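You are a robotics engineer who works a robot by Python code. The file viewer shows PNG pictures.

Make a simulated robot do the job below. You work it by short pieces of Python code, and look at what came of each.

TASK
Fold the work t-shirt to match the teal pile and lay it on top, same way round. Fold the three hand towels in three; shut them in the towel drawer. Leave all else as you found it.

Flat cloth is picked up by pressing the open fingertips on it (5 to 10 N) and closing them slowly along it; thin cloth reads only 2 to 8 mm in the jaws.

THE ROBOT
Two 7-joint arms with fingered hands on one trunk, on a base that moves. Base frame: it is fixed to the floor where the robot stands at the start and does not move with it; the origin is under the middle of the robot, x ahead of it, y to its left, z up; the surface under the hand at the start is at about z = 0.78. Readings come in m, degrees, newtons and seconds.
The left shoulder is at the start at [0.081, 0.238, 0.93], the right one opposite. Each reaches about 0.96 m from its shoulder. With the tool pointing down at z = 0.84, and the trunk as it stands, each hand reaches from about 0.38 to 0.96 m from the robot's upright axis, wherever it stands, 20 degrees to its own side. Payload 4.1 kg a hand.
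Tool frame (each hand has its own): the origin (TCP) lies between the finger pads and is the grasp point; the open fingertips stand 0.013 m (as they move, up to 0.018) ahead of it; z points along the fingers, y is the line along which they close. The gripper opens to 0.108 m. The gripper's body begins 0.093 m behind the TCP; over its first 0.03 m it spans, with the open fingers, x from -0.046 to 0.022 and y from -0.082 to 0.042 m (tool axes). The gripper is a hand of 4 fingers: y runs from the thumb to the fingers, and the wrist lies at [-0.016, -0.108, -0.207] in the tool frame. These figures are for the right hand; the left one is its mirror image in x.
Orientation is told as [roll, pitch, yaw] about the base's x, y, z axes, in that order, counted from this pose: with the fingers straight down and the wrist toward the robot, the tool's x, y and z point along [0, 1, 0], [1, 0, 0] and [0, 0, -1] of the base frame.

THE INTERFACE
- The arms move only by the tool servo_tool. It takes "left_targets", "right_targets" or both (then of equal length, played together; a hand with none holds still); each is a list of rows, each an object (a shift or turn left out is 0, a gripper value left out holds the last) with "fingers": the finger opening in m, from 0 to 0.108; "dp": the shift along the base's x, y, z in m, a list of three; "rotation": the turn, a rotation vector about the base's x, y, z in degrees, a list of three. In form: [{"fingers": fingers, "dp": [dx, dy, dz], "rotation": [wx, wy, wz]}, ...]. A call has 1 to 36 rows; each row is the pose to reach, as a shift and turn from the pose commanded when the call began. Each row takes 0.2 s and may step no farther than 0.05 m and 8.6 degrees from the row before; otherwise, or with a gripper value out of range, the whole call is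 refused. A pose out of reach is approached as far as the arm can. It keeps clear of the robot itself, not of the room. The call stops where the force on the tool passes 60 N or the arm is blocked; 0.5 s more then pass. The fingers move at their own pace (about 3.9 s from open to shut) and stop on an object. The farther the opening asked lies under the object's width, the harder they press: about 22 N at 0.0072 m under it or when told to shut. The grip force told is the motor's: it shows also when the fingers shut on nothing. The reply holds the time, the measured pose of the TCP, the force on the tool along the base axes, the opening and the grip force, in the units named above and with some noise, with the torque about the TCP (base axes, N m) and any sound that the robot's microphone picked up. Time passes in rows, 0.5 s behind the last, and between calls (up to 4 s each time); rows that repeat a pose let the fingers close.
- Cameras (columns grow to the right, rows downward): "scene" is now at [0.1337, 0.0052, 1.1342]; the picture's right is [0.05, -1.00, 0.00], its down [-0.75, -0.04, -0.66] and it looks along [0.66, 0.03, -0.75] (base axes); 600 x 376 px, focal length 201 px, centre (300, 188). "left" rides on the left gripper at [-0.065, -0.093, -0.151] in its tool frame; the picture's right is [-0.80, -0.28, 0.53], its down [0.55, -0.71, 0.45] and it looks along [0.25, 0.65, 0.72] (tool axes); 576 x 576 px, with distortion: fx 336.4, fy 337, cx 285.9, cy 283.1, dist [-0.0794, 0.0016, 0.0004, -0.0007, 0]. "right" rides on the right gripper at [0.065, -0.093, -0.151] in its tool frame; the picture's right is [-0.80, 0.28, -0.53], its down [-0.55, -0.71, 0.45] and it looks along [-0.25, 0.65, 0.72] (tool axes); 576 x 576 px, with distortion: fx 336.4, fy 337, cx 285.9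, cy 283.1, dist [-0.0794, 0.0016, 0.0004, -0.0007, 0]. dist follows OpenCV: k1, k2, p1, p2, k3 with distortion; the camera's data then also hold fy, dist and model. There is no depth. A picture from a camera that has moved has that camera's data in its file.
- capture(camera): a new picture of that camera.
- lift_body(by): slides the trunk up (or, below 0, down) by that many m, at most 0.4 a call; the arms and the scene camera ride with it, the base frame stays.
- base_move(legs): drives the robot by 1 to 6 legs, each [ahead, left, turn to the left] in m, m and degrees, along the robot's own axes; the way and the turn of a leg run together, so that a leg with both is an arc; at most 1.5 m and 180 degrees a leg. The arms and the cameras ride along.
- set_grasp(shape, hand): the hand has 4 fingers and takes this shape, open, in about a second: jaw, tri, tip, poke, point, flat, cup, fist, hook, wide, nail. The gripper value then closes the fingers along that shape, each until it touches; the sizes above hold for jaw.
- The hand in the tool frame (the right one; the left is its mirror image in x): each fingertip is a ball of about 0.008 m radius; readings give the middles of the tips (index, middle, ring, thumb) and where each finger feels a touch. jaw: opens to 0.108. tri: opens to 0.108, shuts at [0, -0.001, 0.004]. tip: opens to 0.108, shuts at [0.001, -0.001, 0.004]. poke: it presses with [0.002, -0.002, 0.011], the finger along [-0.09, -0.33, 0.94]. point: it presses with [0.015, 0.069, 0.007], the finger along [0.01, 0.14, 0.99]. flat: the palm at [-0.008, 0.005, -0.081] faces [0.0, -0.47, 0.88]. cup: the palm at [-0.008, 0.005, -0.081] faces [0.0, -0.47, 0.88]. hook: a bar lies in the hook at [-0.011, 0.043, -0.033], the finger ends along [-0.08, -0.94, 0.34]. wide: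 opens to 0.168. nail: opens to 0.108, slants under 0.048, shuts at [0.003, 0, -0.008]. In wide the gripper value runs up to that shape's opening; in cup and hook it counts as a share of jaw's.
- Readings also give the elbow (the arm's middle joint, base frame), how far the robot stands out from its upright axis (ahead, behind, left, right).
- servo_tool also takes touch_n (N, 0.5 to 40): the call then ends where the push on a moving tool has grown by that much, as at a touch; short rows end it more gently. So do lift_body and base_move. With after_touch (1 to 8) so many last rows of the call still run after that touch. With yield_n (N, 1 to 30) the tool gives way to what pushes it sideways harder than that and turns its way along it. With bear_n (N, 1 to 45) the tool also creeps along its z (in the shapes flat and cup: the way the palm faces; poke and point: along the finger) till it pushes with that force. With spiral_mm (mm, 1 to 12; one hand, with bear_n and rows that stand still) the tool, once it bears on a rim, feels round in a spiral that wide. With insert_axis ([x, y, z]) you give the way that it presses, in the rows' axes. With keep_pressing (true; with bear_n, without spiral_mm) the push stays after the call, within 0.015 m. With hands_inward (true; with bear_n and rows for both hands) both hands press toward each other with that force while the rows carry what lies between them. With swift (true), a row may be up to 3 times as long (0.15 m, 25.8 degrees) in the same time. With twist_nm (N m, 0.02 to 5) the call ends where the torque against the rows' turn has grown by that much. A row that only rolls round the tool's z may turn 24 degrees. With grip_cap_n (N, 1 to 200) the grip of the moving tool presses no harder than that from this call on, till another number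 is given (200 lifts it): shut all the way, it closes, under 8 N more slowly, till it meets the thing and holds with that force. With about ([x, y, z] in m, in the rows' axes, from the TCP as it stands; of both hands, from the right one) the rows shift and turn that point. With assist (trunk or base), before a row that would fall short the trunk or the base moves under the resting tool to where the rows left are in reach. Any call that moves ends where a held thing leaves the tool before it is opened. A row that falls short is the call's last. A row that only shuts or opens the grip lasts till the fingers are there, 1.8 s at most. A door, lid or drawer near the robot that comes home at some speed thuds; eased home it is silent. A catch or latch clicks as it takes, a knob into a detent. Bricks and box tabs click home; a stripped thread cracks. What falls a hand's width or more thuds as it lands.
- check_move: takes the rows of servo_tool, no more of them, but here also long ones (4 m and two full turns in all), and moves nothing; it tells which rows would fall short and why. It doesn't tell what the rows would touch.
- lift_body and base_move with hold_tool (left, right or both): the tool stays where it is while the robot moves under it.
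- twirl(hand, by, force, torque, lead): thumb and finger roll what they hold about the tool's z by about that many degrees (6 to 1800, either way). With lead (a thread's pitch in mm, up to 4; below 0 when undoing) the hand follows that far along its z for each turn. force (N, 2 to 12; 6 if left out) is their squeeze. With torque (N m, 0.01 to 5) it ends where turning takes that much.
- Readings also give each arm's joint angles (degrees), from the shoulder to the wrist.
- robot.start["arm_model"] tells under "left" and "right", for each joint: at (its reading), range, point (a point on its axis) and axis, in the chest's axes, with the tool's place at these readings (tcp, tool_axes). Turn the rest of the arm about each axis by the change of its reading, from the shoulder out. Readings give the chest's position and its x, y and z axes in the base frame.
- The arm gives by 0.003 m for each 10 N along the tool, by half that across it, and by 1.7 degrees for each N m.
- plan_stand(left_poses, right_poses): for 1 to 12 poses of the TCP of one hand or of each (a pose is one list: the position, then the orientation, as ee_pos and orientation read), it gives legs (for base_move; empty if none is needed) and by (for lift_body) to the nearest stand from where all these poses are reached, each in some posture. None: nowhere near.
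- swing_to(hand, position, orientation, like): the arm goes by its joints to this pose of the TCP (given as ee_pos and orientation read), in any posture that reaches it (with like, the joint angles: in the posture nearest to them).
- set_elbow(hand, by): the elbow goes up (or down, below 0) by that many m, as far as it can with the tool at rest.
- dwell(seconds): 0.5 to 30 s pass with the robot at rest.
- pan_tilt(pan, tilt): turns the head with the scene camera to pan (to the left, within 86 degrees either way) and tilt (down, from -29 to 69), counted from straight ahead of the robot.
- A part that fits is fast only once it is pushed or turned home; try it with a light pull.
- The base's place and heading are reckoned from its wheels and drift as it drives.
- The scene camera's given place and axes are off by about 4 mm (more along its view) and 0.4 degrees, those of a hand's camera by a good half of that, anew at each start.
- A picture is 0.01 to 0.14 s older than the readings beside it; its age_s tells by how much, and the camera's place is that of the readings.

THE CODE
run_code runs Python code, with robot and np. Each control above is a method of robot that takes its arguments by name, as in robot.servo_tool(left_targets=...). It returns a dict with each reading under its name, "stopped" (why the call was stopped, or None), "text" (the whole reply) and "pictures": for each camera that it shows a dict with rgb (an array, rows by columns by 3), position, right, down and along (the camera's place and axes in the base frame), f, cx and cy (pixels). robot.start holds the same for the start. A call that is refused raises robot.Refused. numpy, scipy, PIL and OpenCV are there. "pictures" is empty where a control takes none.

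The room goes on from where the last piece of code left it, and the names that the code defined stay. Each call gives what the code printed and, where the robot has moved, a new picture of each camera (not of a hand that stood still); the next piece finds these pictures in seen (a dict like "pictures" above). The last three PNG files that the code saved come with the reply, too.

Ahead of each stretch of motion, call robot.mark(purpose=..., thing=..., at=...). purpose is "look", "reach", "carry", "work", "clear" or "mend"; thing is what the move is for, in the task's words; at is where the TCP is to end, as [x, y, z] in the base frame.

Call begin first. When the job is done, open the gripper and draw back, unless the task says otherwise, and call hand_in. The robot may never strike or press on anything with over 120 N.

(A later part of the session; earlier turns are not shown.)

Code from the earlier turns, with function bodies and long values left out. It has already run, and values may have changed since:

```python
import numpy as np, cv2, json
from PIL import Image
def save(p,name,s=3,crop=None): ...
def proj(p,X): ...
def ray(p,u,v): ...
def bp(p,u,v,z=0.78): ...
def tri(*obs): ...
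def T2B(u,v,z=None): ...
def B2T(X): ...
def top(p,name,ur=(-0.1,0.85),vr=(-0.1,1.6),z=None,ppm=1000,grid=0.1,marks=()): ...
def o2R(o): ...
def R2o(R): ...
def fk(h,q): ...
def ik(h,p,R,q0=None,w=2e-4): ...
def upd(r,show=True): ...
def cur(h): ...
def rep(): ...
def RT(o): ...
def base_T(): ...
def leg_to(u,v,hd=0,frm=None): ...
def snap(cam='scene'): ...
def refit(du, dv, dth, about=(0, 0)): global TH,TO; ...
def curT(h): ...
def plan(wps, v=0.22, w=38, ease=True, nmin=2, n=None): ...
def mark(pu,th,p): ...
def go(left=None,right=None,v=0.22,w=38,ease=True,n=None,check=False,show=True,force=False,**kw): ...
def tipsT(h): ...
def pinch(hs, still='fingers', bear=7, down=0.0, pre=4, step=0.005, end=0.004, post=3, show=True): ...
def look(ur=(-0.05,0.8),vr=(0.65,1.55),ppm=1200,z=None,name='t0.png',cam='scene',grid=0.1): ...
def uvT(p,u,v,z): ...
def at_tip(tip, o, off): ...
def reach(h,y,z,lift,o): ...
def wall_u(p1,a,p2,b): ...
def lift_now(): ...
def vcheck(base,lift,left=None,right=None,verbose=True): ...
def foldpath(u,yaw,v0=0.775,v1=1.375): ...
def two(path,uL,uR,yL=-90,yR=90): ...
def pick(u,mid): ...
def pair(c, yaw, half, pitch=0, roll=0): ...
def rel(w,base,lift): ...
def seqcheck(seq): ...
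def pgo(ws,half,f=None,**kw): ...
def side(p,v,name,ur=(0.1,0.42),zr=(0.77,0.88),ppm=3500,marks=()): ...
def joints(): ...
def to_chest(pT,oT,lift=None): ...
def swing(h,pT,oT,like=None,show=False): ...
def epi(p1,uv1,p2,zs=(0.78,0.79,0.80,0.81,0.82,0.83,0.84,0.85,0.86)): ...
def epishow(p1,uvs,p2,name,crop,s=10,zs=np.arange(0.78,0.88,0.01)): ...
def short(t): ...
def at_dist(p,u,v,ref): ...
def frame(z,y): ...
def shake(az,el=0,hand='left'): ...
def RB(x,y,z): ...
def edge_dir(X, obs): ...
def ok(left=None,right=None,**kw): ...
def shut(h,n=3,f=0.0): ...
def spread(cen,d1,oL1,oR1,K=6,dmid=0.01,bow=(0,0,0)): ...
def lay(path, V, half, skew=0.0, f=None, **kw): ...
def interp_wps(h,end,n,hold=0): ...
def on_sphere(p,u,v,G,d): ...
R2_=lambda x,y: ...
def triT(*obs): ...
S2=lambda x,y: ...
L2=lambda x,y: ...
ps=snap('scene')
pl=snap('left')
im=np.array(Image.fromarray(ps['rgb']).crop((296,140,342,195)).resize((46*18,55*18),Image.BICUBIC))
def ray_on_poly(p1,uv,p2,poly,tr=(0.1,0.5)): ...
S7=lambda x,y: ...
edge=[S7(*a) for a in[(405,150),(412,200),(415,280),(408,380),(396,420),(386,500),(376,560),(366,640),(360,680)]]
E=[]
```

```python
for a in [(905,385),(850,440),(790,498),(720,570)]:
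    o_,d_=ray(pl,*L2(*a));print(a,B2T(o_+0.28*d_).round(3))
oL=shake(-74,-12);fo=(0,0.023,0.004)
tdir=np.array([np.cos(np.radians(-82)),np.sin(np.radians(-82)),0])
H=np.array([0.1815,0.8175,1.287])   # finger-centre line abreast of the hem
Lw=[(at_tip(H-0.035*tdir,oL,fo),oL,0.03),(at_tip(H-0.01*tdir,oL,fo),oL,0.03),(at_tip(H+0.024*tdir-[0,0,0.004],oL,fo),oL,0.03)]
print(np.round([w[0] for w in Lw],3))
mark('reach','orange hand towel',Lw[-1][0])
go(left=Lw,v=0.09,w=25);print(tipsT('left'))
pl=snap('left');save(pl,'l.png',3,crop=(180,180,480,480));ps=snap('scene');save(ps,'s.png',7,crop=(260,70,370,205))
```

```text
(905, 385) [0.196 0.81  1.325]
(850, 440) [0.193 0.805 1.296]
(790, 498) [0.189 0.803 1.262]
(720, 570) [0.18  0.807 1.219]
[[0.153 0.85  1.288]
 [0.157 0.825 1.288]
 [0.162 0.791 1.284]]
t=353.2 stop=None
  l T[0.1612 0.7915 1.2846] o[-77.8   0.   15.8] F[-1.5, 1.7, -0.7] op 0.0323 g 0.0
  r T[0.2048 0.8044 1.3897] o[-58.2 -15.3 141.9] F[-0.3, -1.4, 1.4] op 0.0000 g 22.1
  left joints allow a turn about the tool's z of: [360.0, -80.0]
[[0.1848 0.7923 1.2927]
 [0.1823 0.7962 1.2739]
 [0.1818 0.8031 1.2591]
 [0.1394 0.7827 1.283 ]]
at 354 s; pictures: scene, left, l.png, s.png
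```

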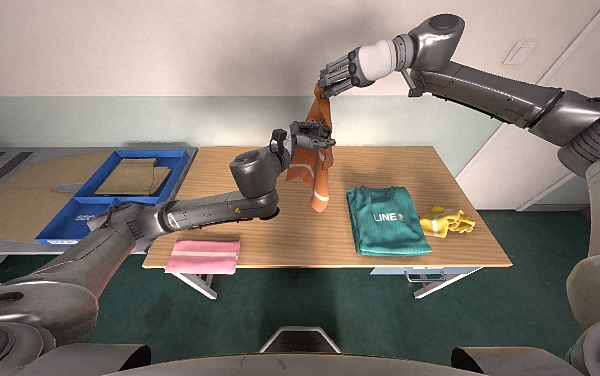

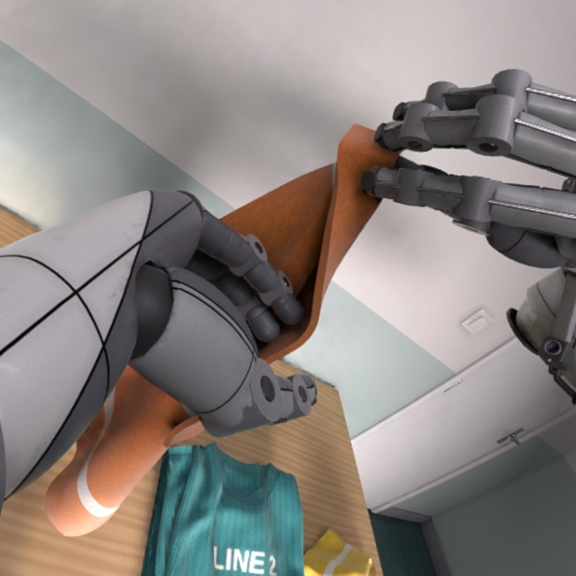

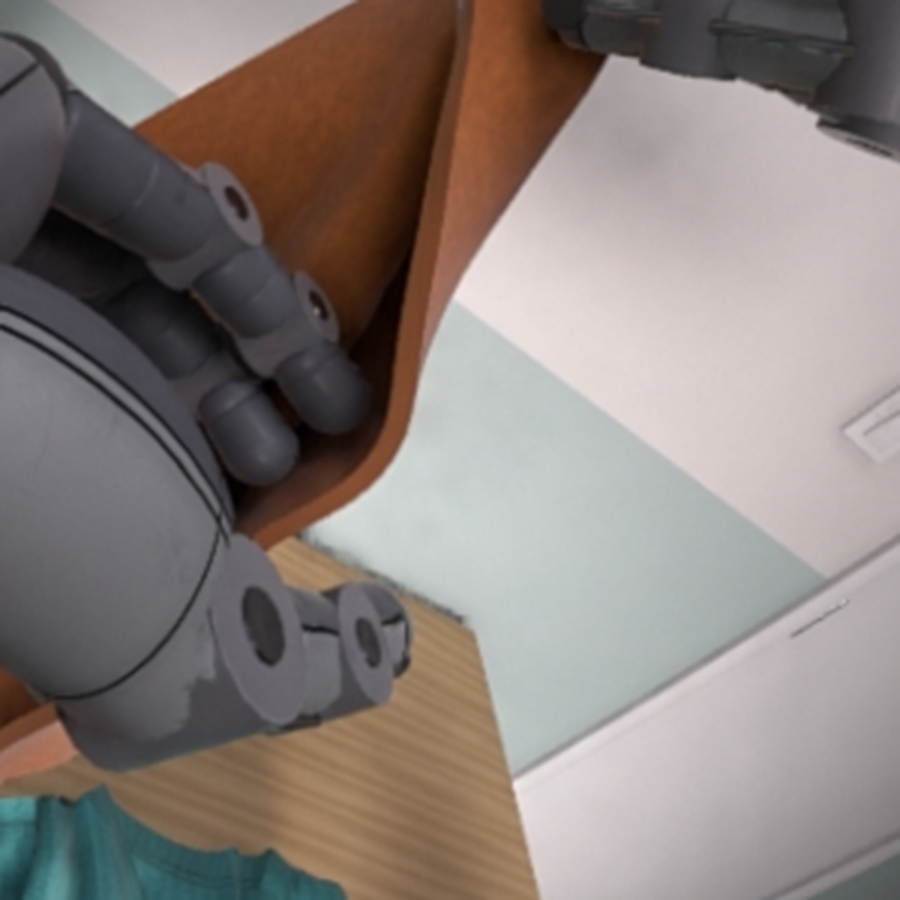

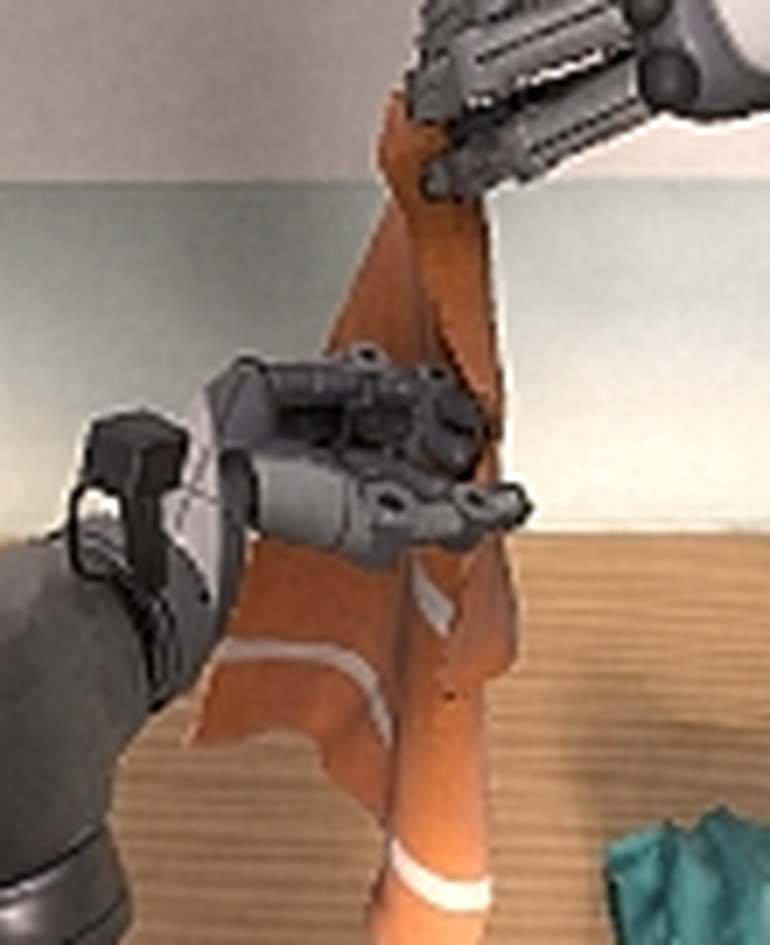

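```python
pl=snap('left');ps=snap('scene');pr=snap('right')
save(pl,'l.png',6,crop=(110,370,260,500));save(ps,'s.png',14,crop=(296,115,350,185));save(pr,'r.png',2.5,crop=(0,180,380,480))
```

```text
at 358 s; pictures: l.png, s.png, r.png
```

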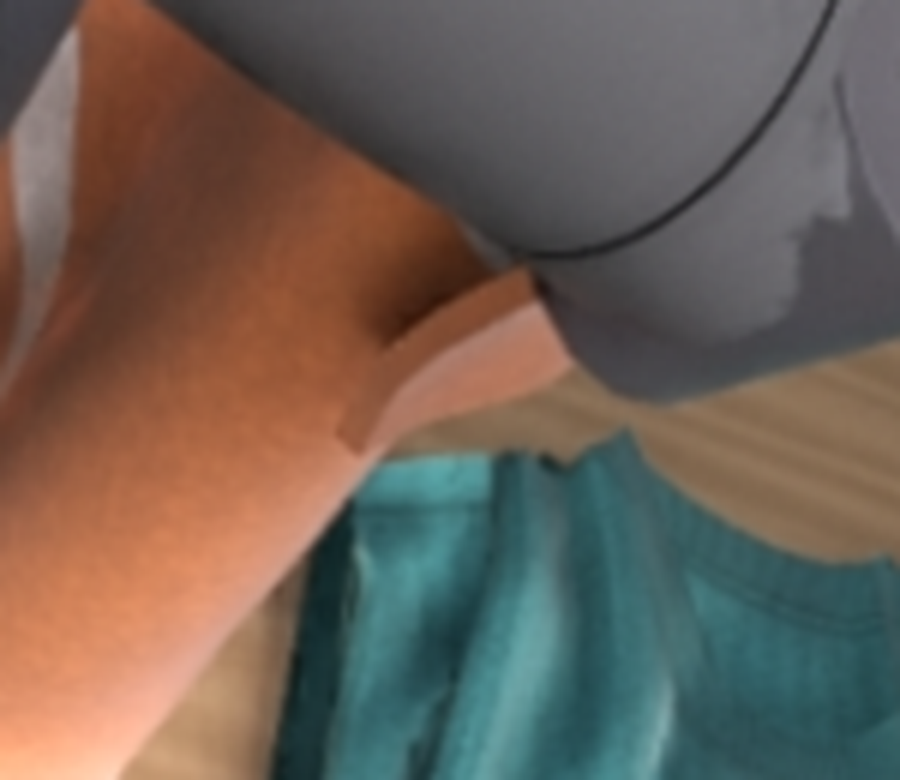

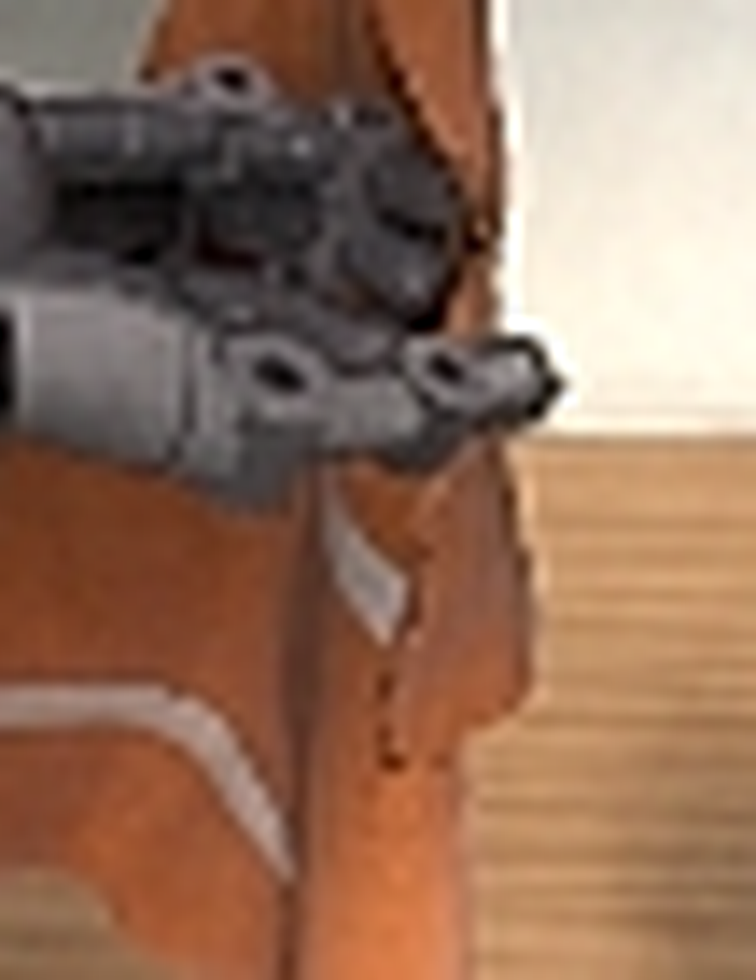

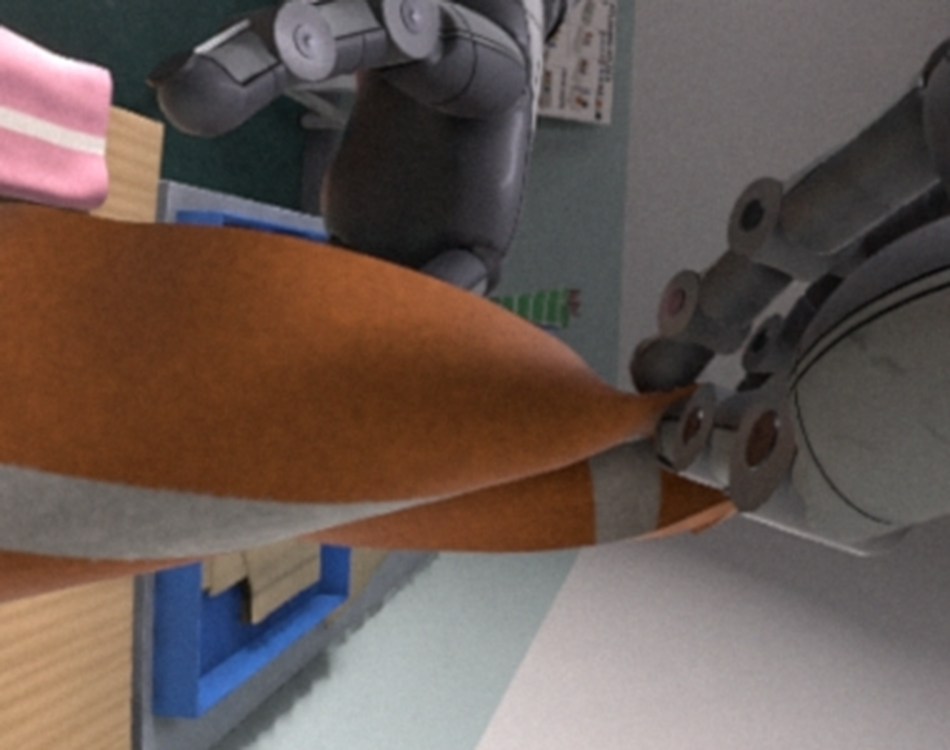

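```python
S14=lambda x,y:(296+x/14,115+y/14);L6=lambda x,y:(110+x/6,370+y/6)
print('corner',triT((ps,*S14(392,762)),(pl,*L6(350,445))))
edge=[S14(*a) for a in[(370,0),(400,80),(460,170),(482,240),(485,320),(470,430),(425,520),(410,620),(392,700),(392,762)]]
for a in [(327,230),(316,305),(305,340),(270,358),(198,418),(175,430)]:
    e,t_,X=ray_on_poly(pl,a,ps,edge);print(a,round(e,2),round(t_,3),X.round(3),round(np.linalg.norm(X-curT('right')[0]),3))
print(tipsT('left'))
```

```text
corner (array([0.1677, 0.7882, 1.1524]), array([0.0029, 0.0029]))
(327, 230) 5.71 0.179 [0.19  0.814 1.343] 0.05
(316, 305) 0.01 0.19 [0.177 0.791 1.309] 0.086
(305, 340) 0.03 0.2 [0.172 0.781 1.289] 0.109
(270, 358) 0.03 0.232 [0.187 0.776 1.252] 0.142
(198, 418) 0.02 0.263 [0.173 0.786 1.184] 0.209
(175, 430) 0.02 0.298 [0.182 0.784 1.146] 0.246
[[0.1848 0.7923 1.2927]
 [0.1823 0.7962 1.2739]
 [0.1818 0.8031 1.2591]
 [0.1394 0.7827 1.283 ]]
at 358 s; pictures: none, as the robot has not moved
```

```python
fo=(0,0.023,0.004)
o1=shake(-60,-12);o2=shake(-48,-10)
Lw=[(at_tip((0.185,0.789,1.24),o1,fo),o1,0.03),(at_tip((0.184,0.783,1.173),o2,fo),o2,0.03)]
mark('reach','orange hand towel',Lw[-1][0])
go(left=Lw,v=0.08,w=22);print(tipsT('left'))
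pl=snap('left');save(pl,'l.png',3,crop=(180,180,480,480));ps=snap('scene');save(ps,'s.png',12,crop=(286,125,356,195))
```

```text
t=360.6 stop=None
  l T[0.1647 0.7699 1.1737] o[-80.1  -0.1  42.2] F[-2.3, 1.0, -0.4] op 0.0325 g 0.1
  r T[0.2047 0.8037 1.3897] o[-58.2 -15.3 141.9] F[0.2, -0.4, 0.4] op 0.0000 g 22.0
  left joints allow a turn about the tool's z of: [310.0, -50.0]
[[0.1852 0.7814 1.1821]
 [0.1817 0.7833 1.1631]
 [0.1786 0.7888 1.148 ]
 [0.1492 0.7523 1.1722]]
at 361 s; pictures: scene, left, l.png, s.png
```

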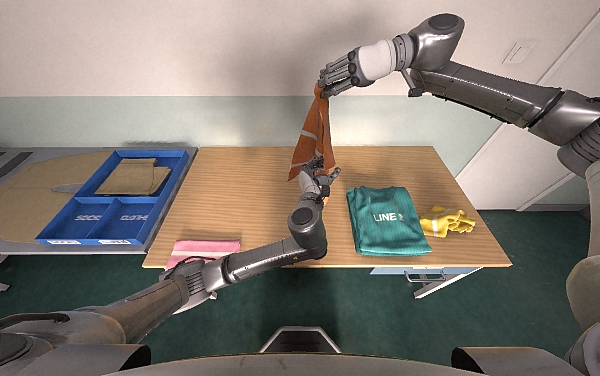

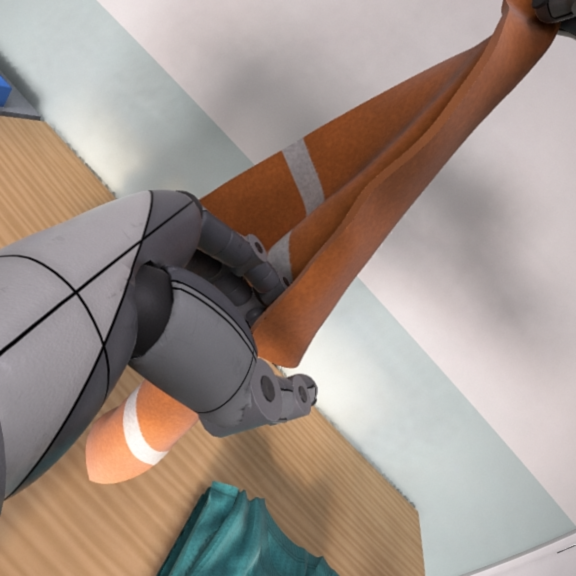

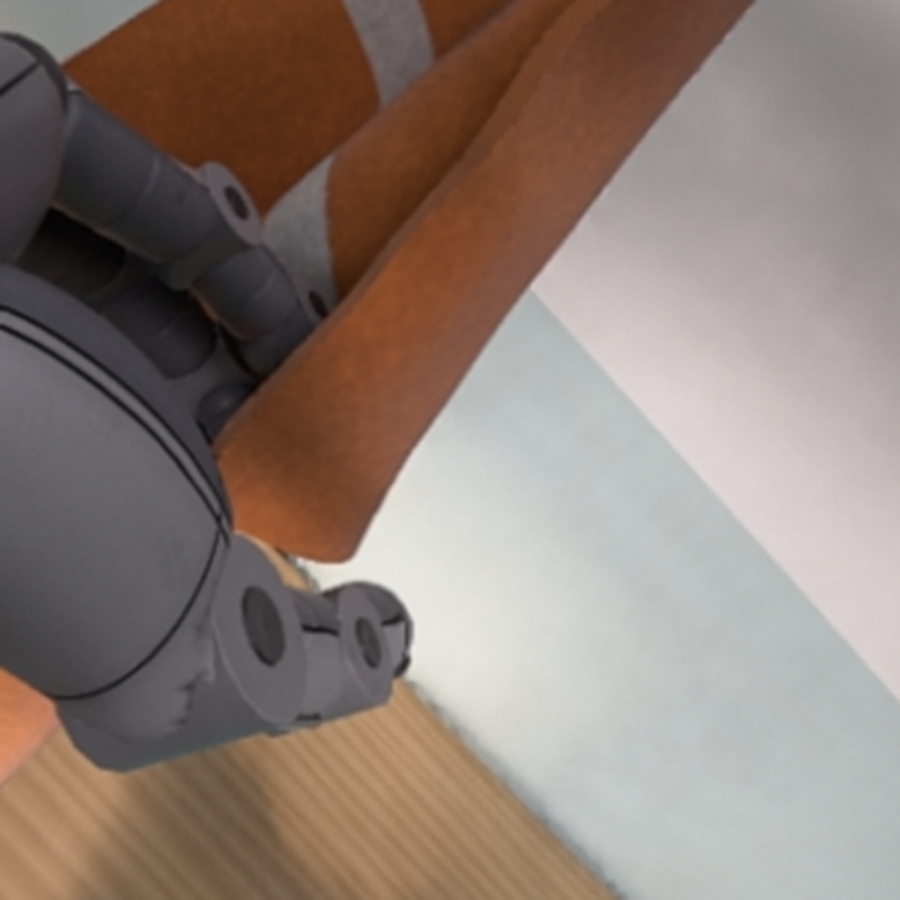

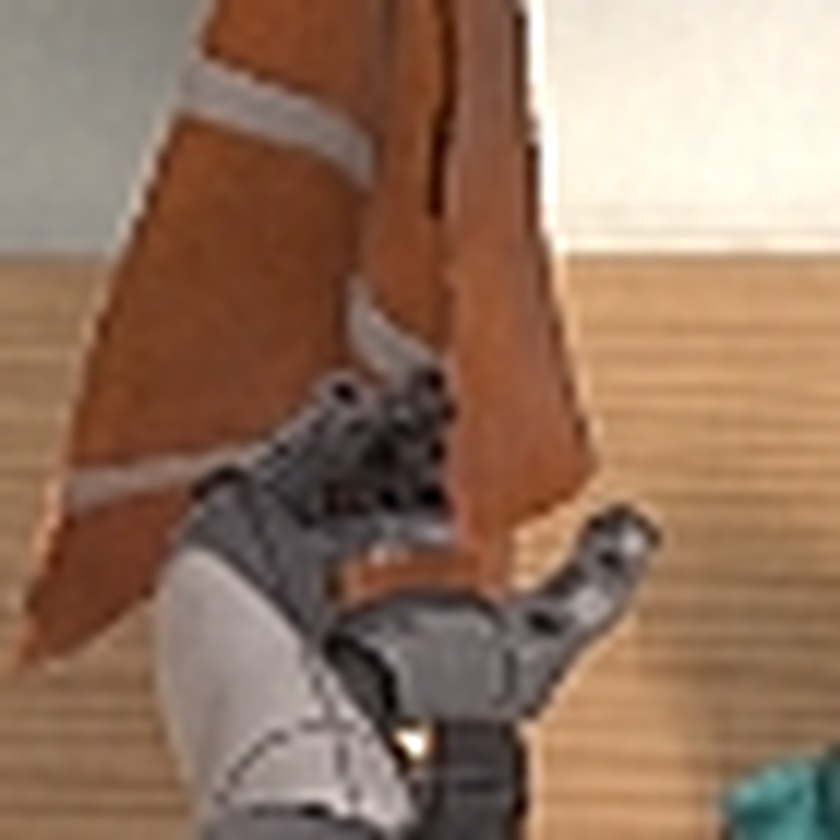

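```python
pl=snap('left');ps=snap('scene')
Cc,e=triT((ps,324.7,170.8),(pl,257,353));Cb,e2=triT((ps,335.8,163.8),(pl,297,366));print(Cc,e,Cb,e2)
pL,oL=curT('left');R=o2R(oL);print(R.T@(Cc-pL),R.T@(Cb-pL))
im=np.array(Image.fromarray(pl['rgb']).crop((220,260,350,410)).resize((130*6,150*6),Image.BICUBIC))
for t_ in tipsT('left'):
    q=(proj(pl,T2B(*t_))-np.array([220,260]))*6;cv2.circle(im,(int(q[0]),int(q[1])),6,(0,255,0),1)
for x in (-0.02,-0.01,0,0.01,0.02):
  for z in (-0.02,-0.01,0.004,0.02):
    q=(proj(pl,T2B(*(pL+R@np.array([x,0.012,z]))))-np.array([220,260]))*6;cv2.circle(im,(int(q[0]),int(q[1])),3,(0,255,255) if x==0 else (255,255,255),-1)
Image.fromarray(im).save('l.png')
```

```text
[0.1475 0.7849 1.1687] [0.0017 0.0017] [0.2017 0.7462 1.1481] [0.0029 0.0029]
[ 0.0088 -0.0026 -0.0214] [0.0179 0.0114 0.0462]
at 363 s; pictures: l.png
```

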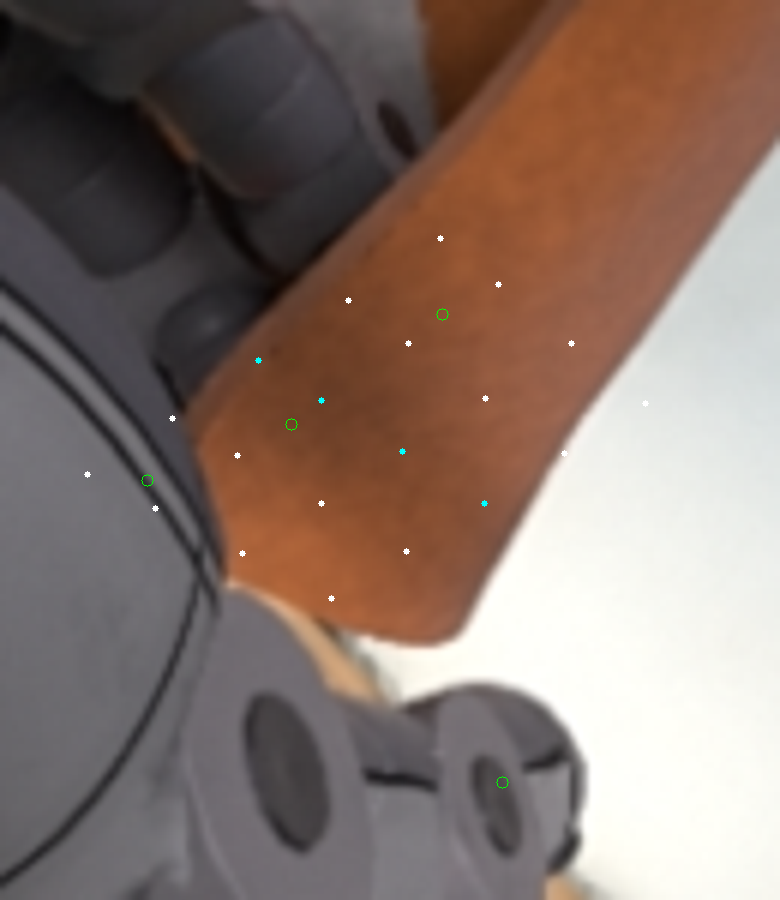

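```python
pL,oL=curT('left');R=o2R(oL)
mark('work','orange hand towel',pL+R[:,1]*0.008)
go(left=[(tuple(pL+R[:,1]*0.009),tuple(oL),0.0)],n=6,ease=False,show=False)
shut('left',2)
V=0.87
Lw,Rw=spread((0.30,V,1.32),0.222,(0,-30,0),(0,-30,0))
print(np.linalg.norm(curT('left')[0]-curT('right')[0]))
for a,b in zip(Lw,Rw): print(np.round(a[0],3),np.round(a[1]),np.round(b[0],3),np.round(b[1]))
go(Lw,Rw,v=0.15,w=33,check=True)
```

```text
t=365.3 stop=None
  l T[0.1712 0.776  1.1734] o[-80.1  -0.1  42.2] F[-2.6, -0.2, -0.2] op 0.0000 g 22.4
  r T[0.2048 0.8037 1.3896] o[-58.2 -15.3 141.9] F[0.2, -0.5, 0.2] op 0.0000 g 22.4
  left joints allow a turn about the tool's z of: [300.0, -50.0]
0.22053636888277625
[0.19  0.82  1.183] [-69.  -8.  39.] [0.223 0.786 1.393] [-55. -26. 123.]
[0.211 0.862 1.199] [-58. -16.  34.] [0.24  0.771 1.389] [-48. -35. 102.]
[0.232 0.9   1.222] [-45. -22.  28.] [0.256 0.76  1.379] [-37. -40.  77.]
[0.254 0.933 1.251] [-31. -27.  20.] [0.271 0.753 1.364] [-22. -42.  49.]
[0.277 0.961 1.284] [-16. -30.  10.] [0.286 0.753 1.343] [ -9. -38.  23.]
[0.3   0.981 1.32 ] [ -0. -30.   0.] [0.3   0.759 1.32 ] [ -0. -30.  -0.]
21 every row is in reach
at 365 s; pictures: scene, left
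```

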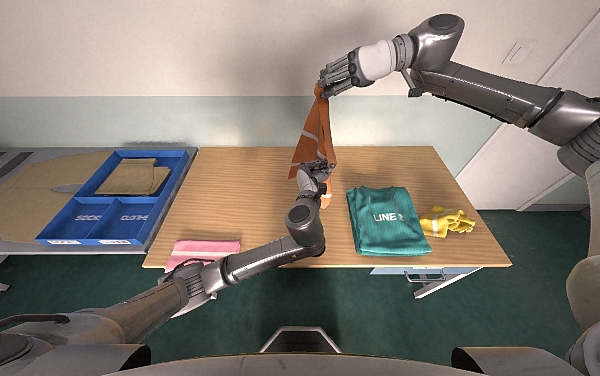

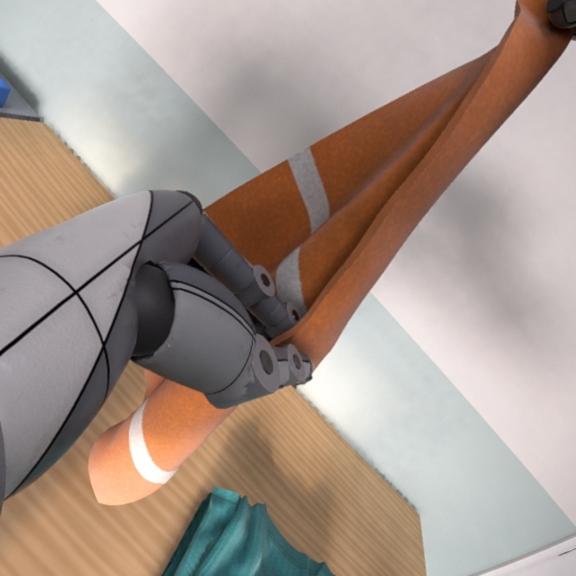

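```python
Lw,Rw=spread((0.30,V,1.32),0.218,(0,-30,0),(0,-30,0))
mark('work','orange hand towel',Rw[-1][0])
go(Lw,Rw,v=0.15,w=30);joints()
ps=snap('scene');save(ps,'s.png',4,crop=(200,40,400,240))
```

```text
t=371.3 stop=None
  l T[0.3001 0.9797 1.3199] o[ -0.3 -29.8   0.2] F[-0.4, 0.2, 0.7] op 0.0000 g 21.7
  r T[0.3    0.762  1.3201] o[ -0.1 -30.1   0.2] F[0.4, -0.8, 0.3] op 0.0000 g 22.2
  left joints allow a turn about the tool's z of: [250.0, -40.0]
  right joints allow a turn about the tool's z of: [80.0, -70.0]
left [67.6, 49.5, -61.2, 119.5, 17.4, -84.5, 81.3] elbow [-0.0079  1.3069  1.358 ]
right [82.9, 54.6, -81.1, 119.8, 21.0, -78.0, 96.2] elbow [-0.0085  0.4218  1.447 ]
at 371 s; pictures: scene, right, left, s.png
```

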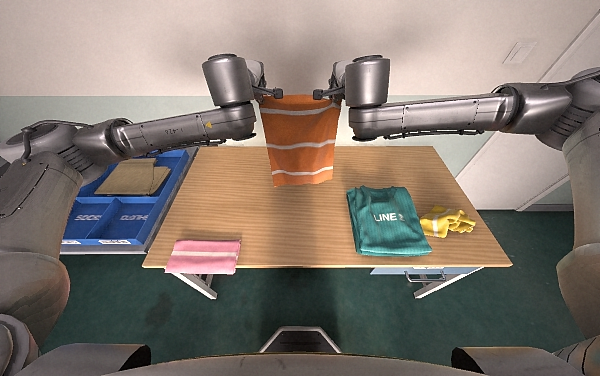

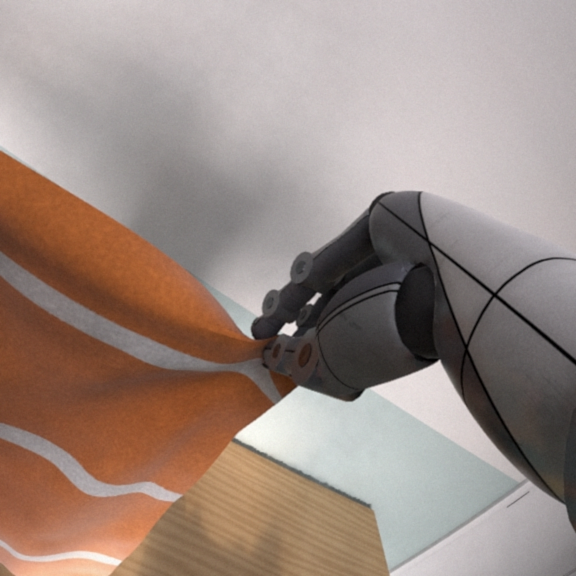

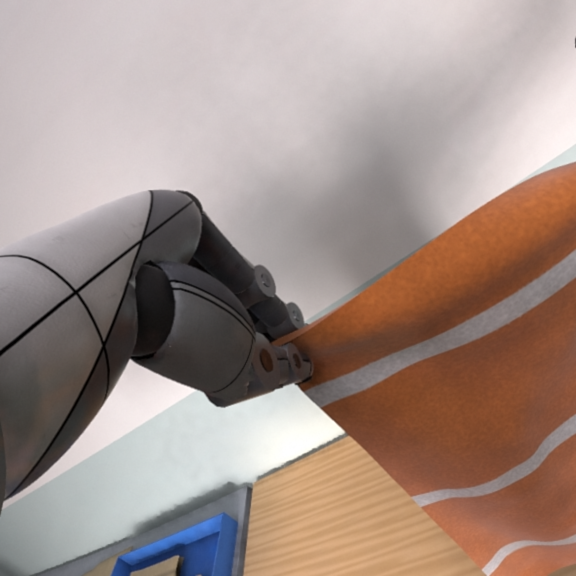

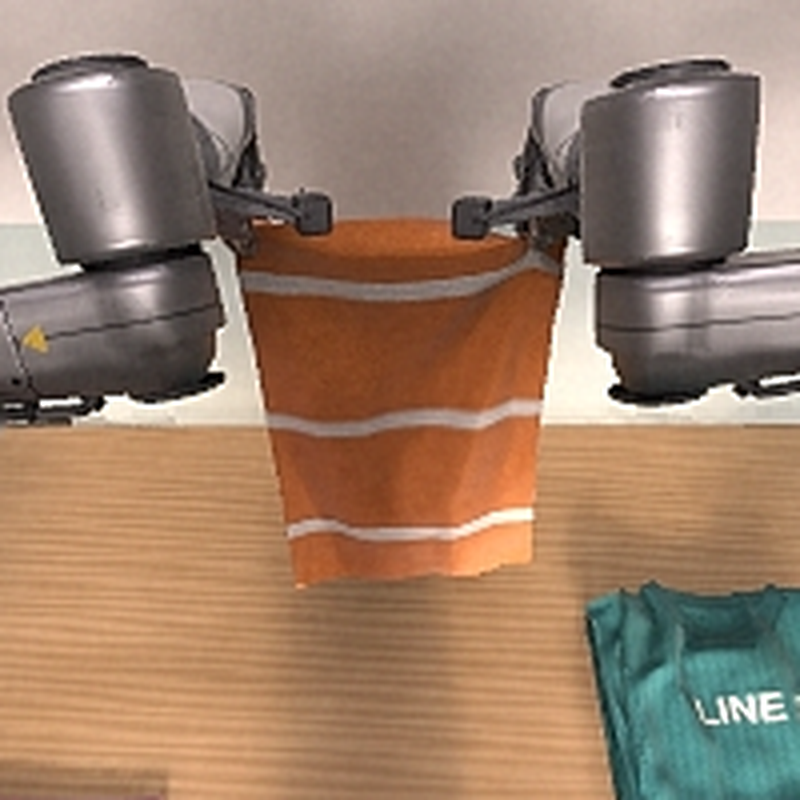

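```python
HT=0.111;SK=0.028
path=[(0.40,1.27,-30,0),(0.43,1.21,-30,0),(0.36,1.15,-30,0.1),(0.22,1.05,-30,0.3),(0.08,0.95,-28,0.5),(-0.02,0.888,-25,0.6),(-0.065,0.878,-20,0.6),(-0.105,0.872,-15,0.7)]
mark('work','orange hand towel',(-0.105,V-HT,0.87))
lay(path,V,HT,SK,v=0.15);joints()
ps=look(ur=(-0.2,0.5),vr=(0.55,1.45),ppm=1200,grid=0.05,z=0.783)
```

```text
t=378.2 stop=None
  l T[-0.1058  0.9813  0.8724] o[  0.1 -15.1   0. ] F[0.2, 1.6, 0.3] op 0.0000 g 22.3
  r T[-0.0864  0.7598  0.8635] o[  0.3 -14.6   0. ] F[2.1, -0.3, 0.3] op 0.0000 g 22.4
  left joints allow a turn about the tool's z of: [140.0, -60.0]
  right joints allow a turn about the tool's z of: [60.0, -240.0]
left [9.6, 40.2, -93.6, 118.7, -45.2, -86.2, 102.2] elbow [-0.2841  1.3263  1.093 ]
right [26.4, 38.3, -109.3, 117.5, -35.5, -93.4, 115.4] elbow [-0.1875  0.4229  1.117 ]
at 378 s; pictures: scene, right, left, t0.png
```

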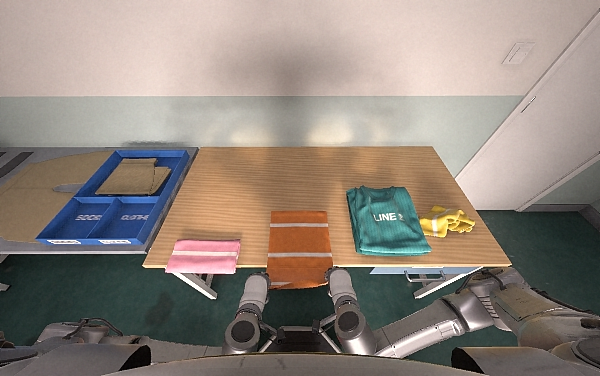

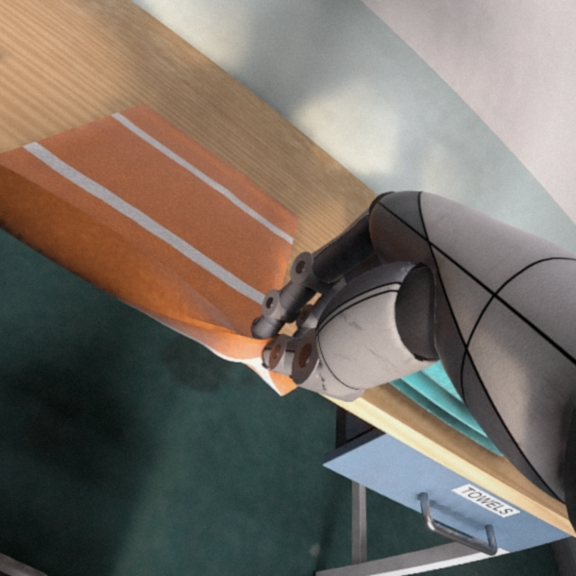

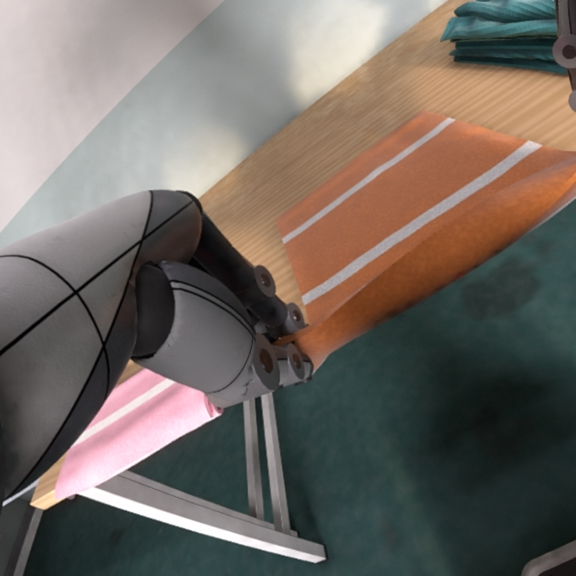

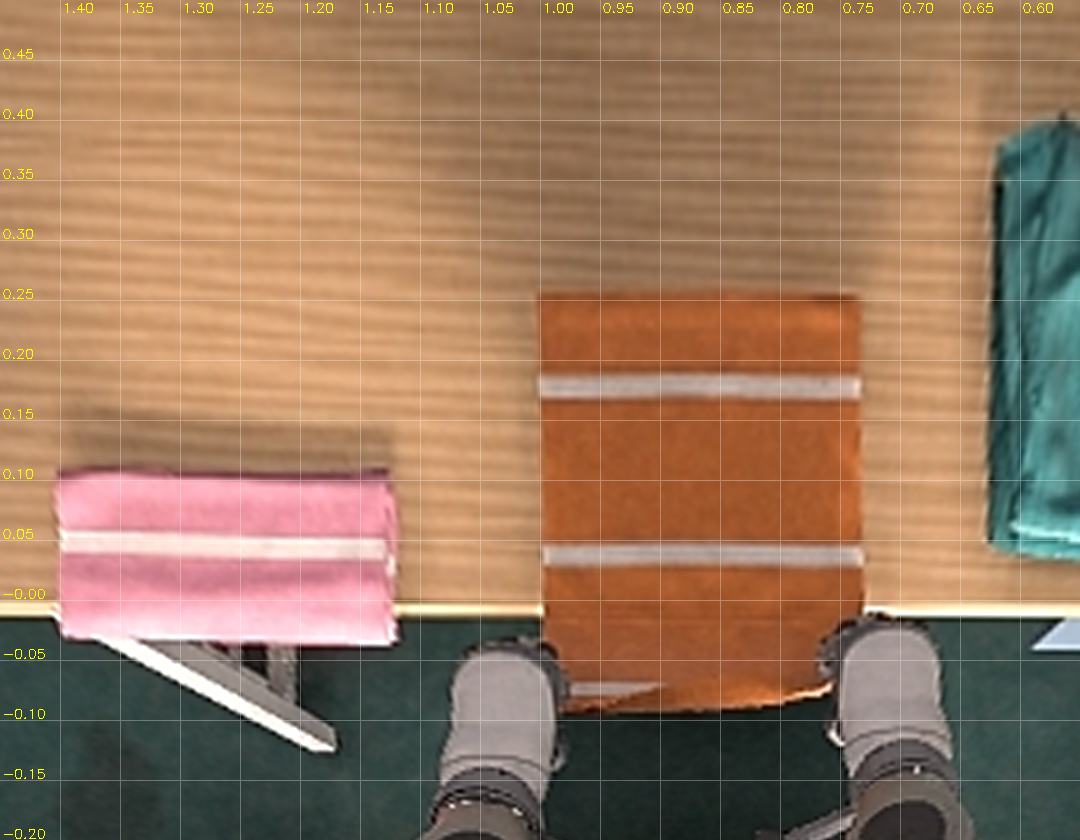

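```python
V=0.868
mark('work','orange hand towel',(0.047,V-HT,0.806))
lay([(-0.085,0.90,-10,0.4),(-0.037,0.912,-4,0),(0.028,0.88,5,-0.5),(0.068,0.825,13,-0.9),(0.073,0.807,14,-1.0)],V,HT,SK,v=0.13,show=False)
rep()
ps=look(ur=(-0.1,0.3),vr=(0.65,1.1),ppm=2000,grid=0.05,z=0.787)
```

```text
t=381.2 stop=None
  l T[0.0729 0.9781 0.8071] o[ 0.1 13.9 -0.2] F[1.2, 0.5, 0.8] op 0.0000 g 21.8
  r T[0.0458 0.7567 0.8075] o[-0.3 13.8  0. ] F[1.1, 1.1, 2.0] op 0.0000 g 22.1
  left joints allow a turn about the tool's z of: [70.0, -60.0]
  right joints allow a turn about the tool's z of: [60.0, -360.0]
at 381 s; pictures: scene, right, left, t0.png
```

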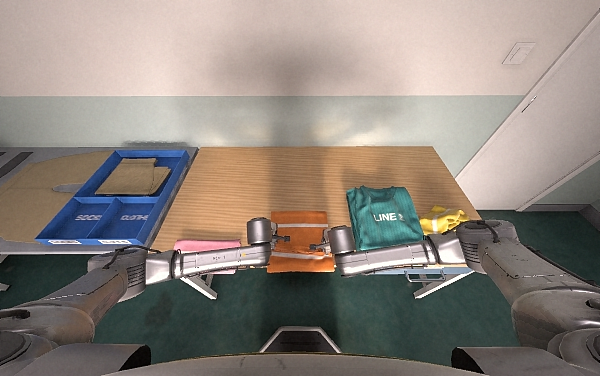

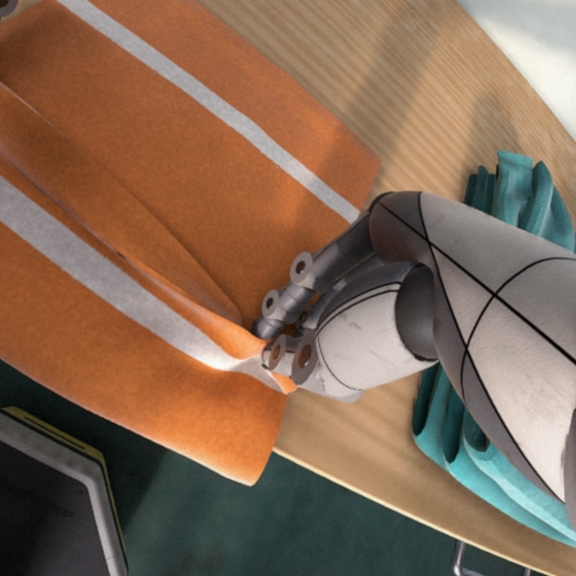

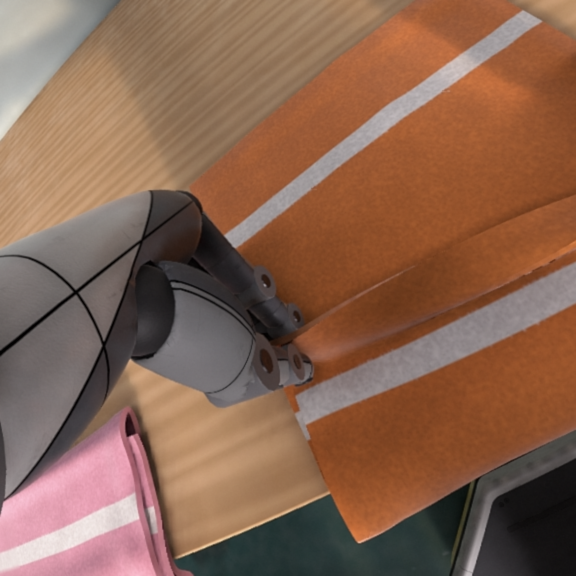

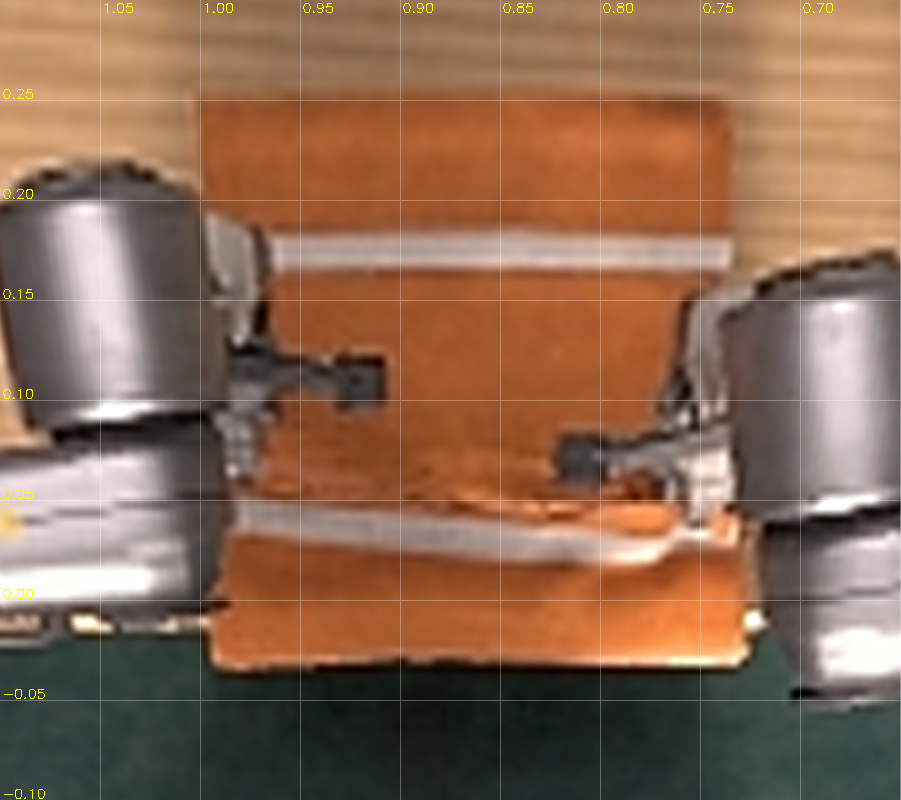

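```python
mark('clear','orange hand towel',(0.19,0.757,0.845))
o14=(0,14,0)
Lw=[((0.074,0.979,0.807),o14,0.0),((0.088,0.979,0.808),o14,0.03),((0.088,0.979,0.808),o14,0.03)]
Rw=[((0.054,0.757,0.807),o14,0.0),((0.069,0.757,0.808),o14,0.03),((0.069,0.757,0.808),o14,0.03)]
go(Lw[:2],Rw[:2],n=7,ease=False,show=False)
Lw=[((0.115,0.979,0.812),o14,0.03),((0.16,0.978,0.835),(0,8,0),0.036),((0.205,0.977,0.845),(0,-1,0),0.04)]
Rw=[((0.105,0.757,0.812),o14,0.03),((0.155,0.757,0.835),(0,8,0),0.036),((0.205,0.757,0.845),(0,-1,0),0.04)]
go(Lw,Rw,v=0.10)
ps=look(ur=(-0.1,0.3),vr=(0.65,1.1),ppm=2000,grid=0.05,z=0.787)
```

```text
t=385.7 stop=None
  l T[0.2049 0.977  0.8447] o[-0.3 -0.6  0.1] F[1.1, 0.8, 2.0] op 0.0376 g 0.0
  r T[0.2045 0.7575 0.8451] o[-0.3 -0.9 -0.3] F[-0.1, -1.2, -0.3] op 0.0382 g 0.0
  left joints allow a turn about the tool's z of: [130.0, -50.0]
  right joints allow a turn about the tool's z of: [60.0, -130.0]
at 386 s; pictures: scene, right, left, t0.png
```

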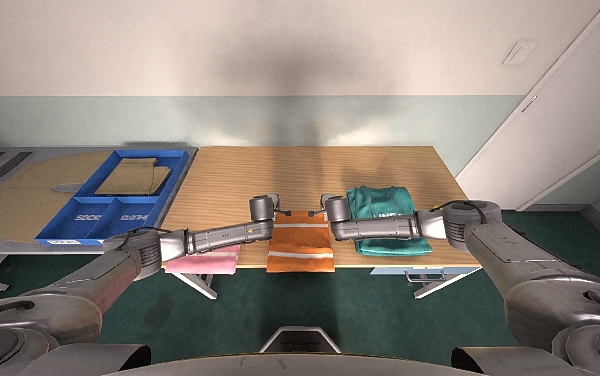

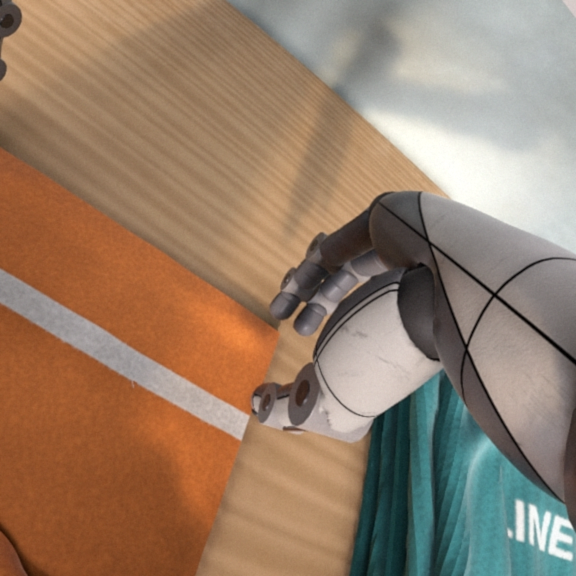

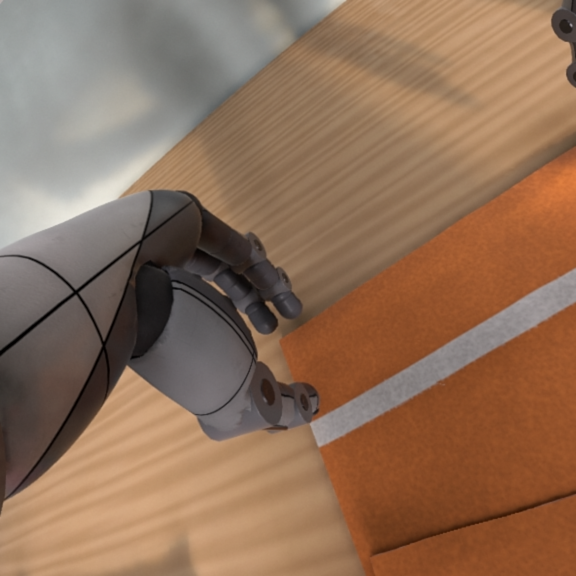

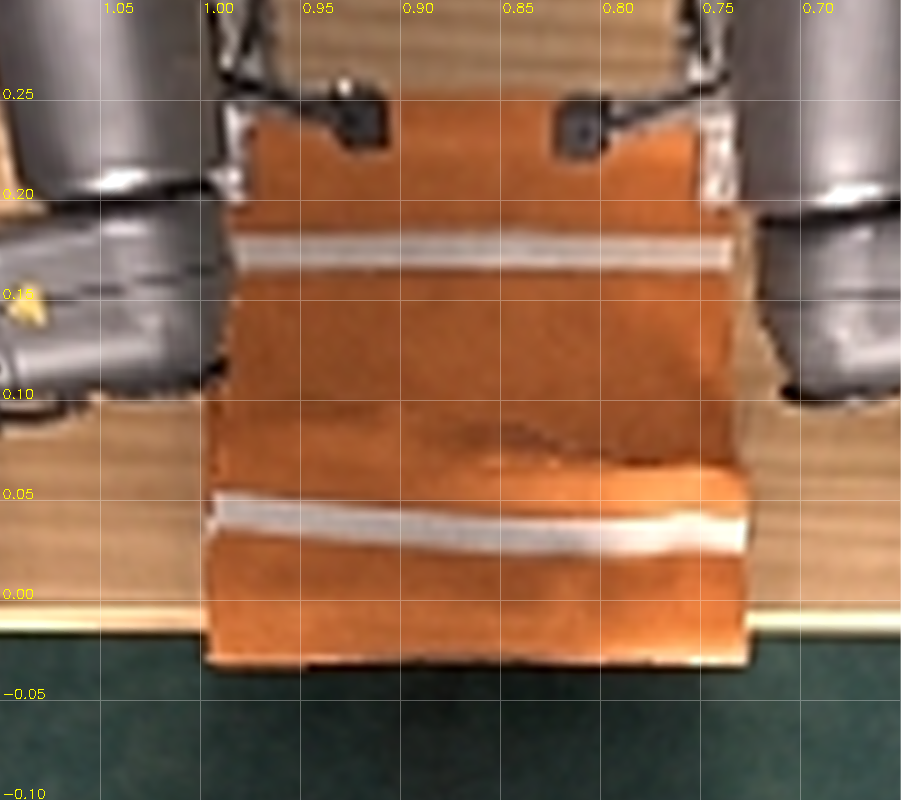

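```python
acc=[snap('scene') for i in range(4)];ps=dict(acc[0]);ps['rgb']=np.mean([a['rgb'] for a in acc],0).astype(np.uint8)
save(ps,'s.png',12,crop=(262,232,345,282))
pr=snap('right');pl=snap('left');save(pr,'r.png',5,crop=(0,460,230,576));top(pl,'t1.png',ur=(0.03,0.3),vr=(0.72,1.05),ppm=3000,grid=0.02,z=0.785)
```

```text
at 386 s; pictures: s.png, r.png, t1.png
```

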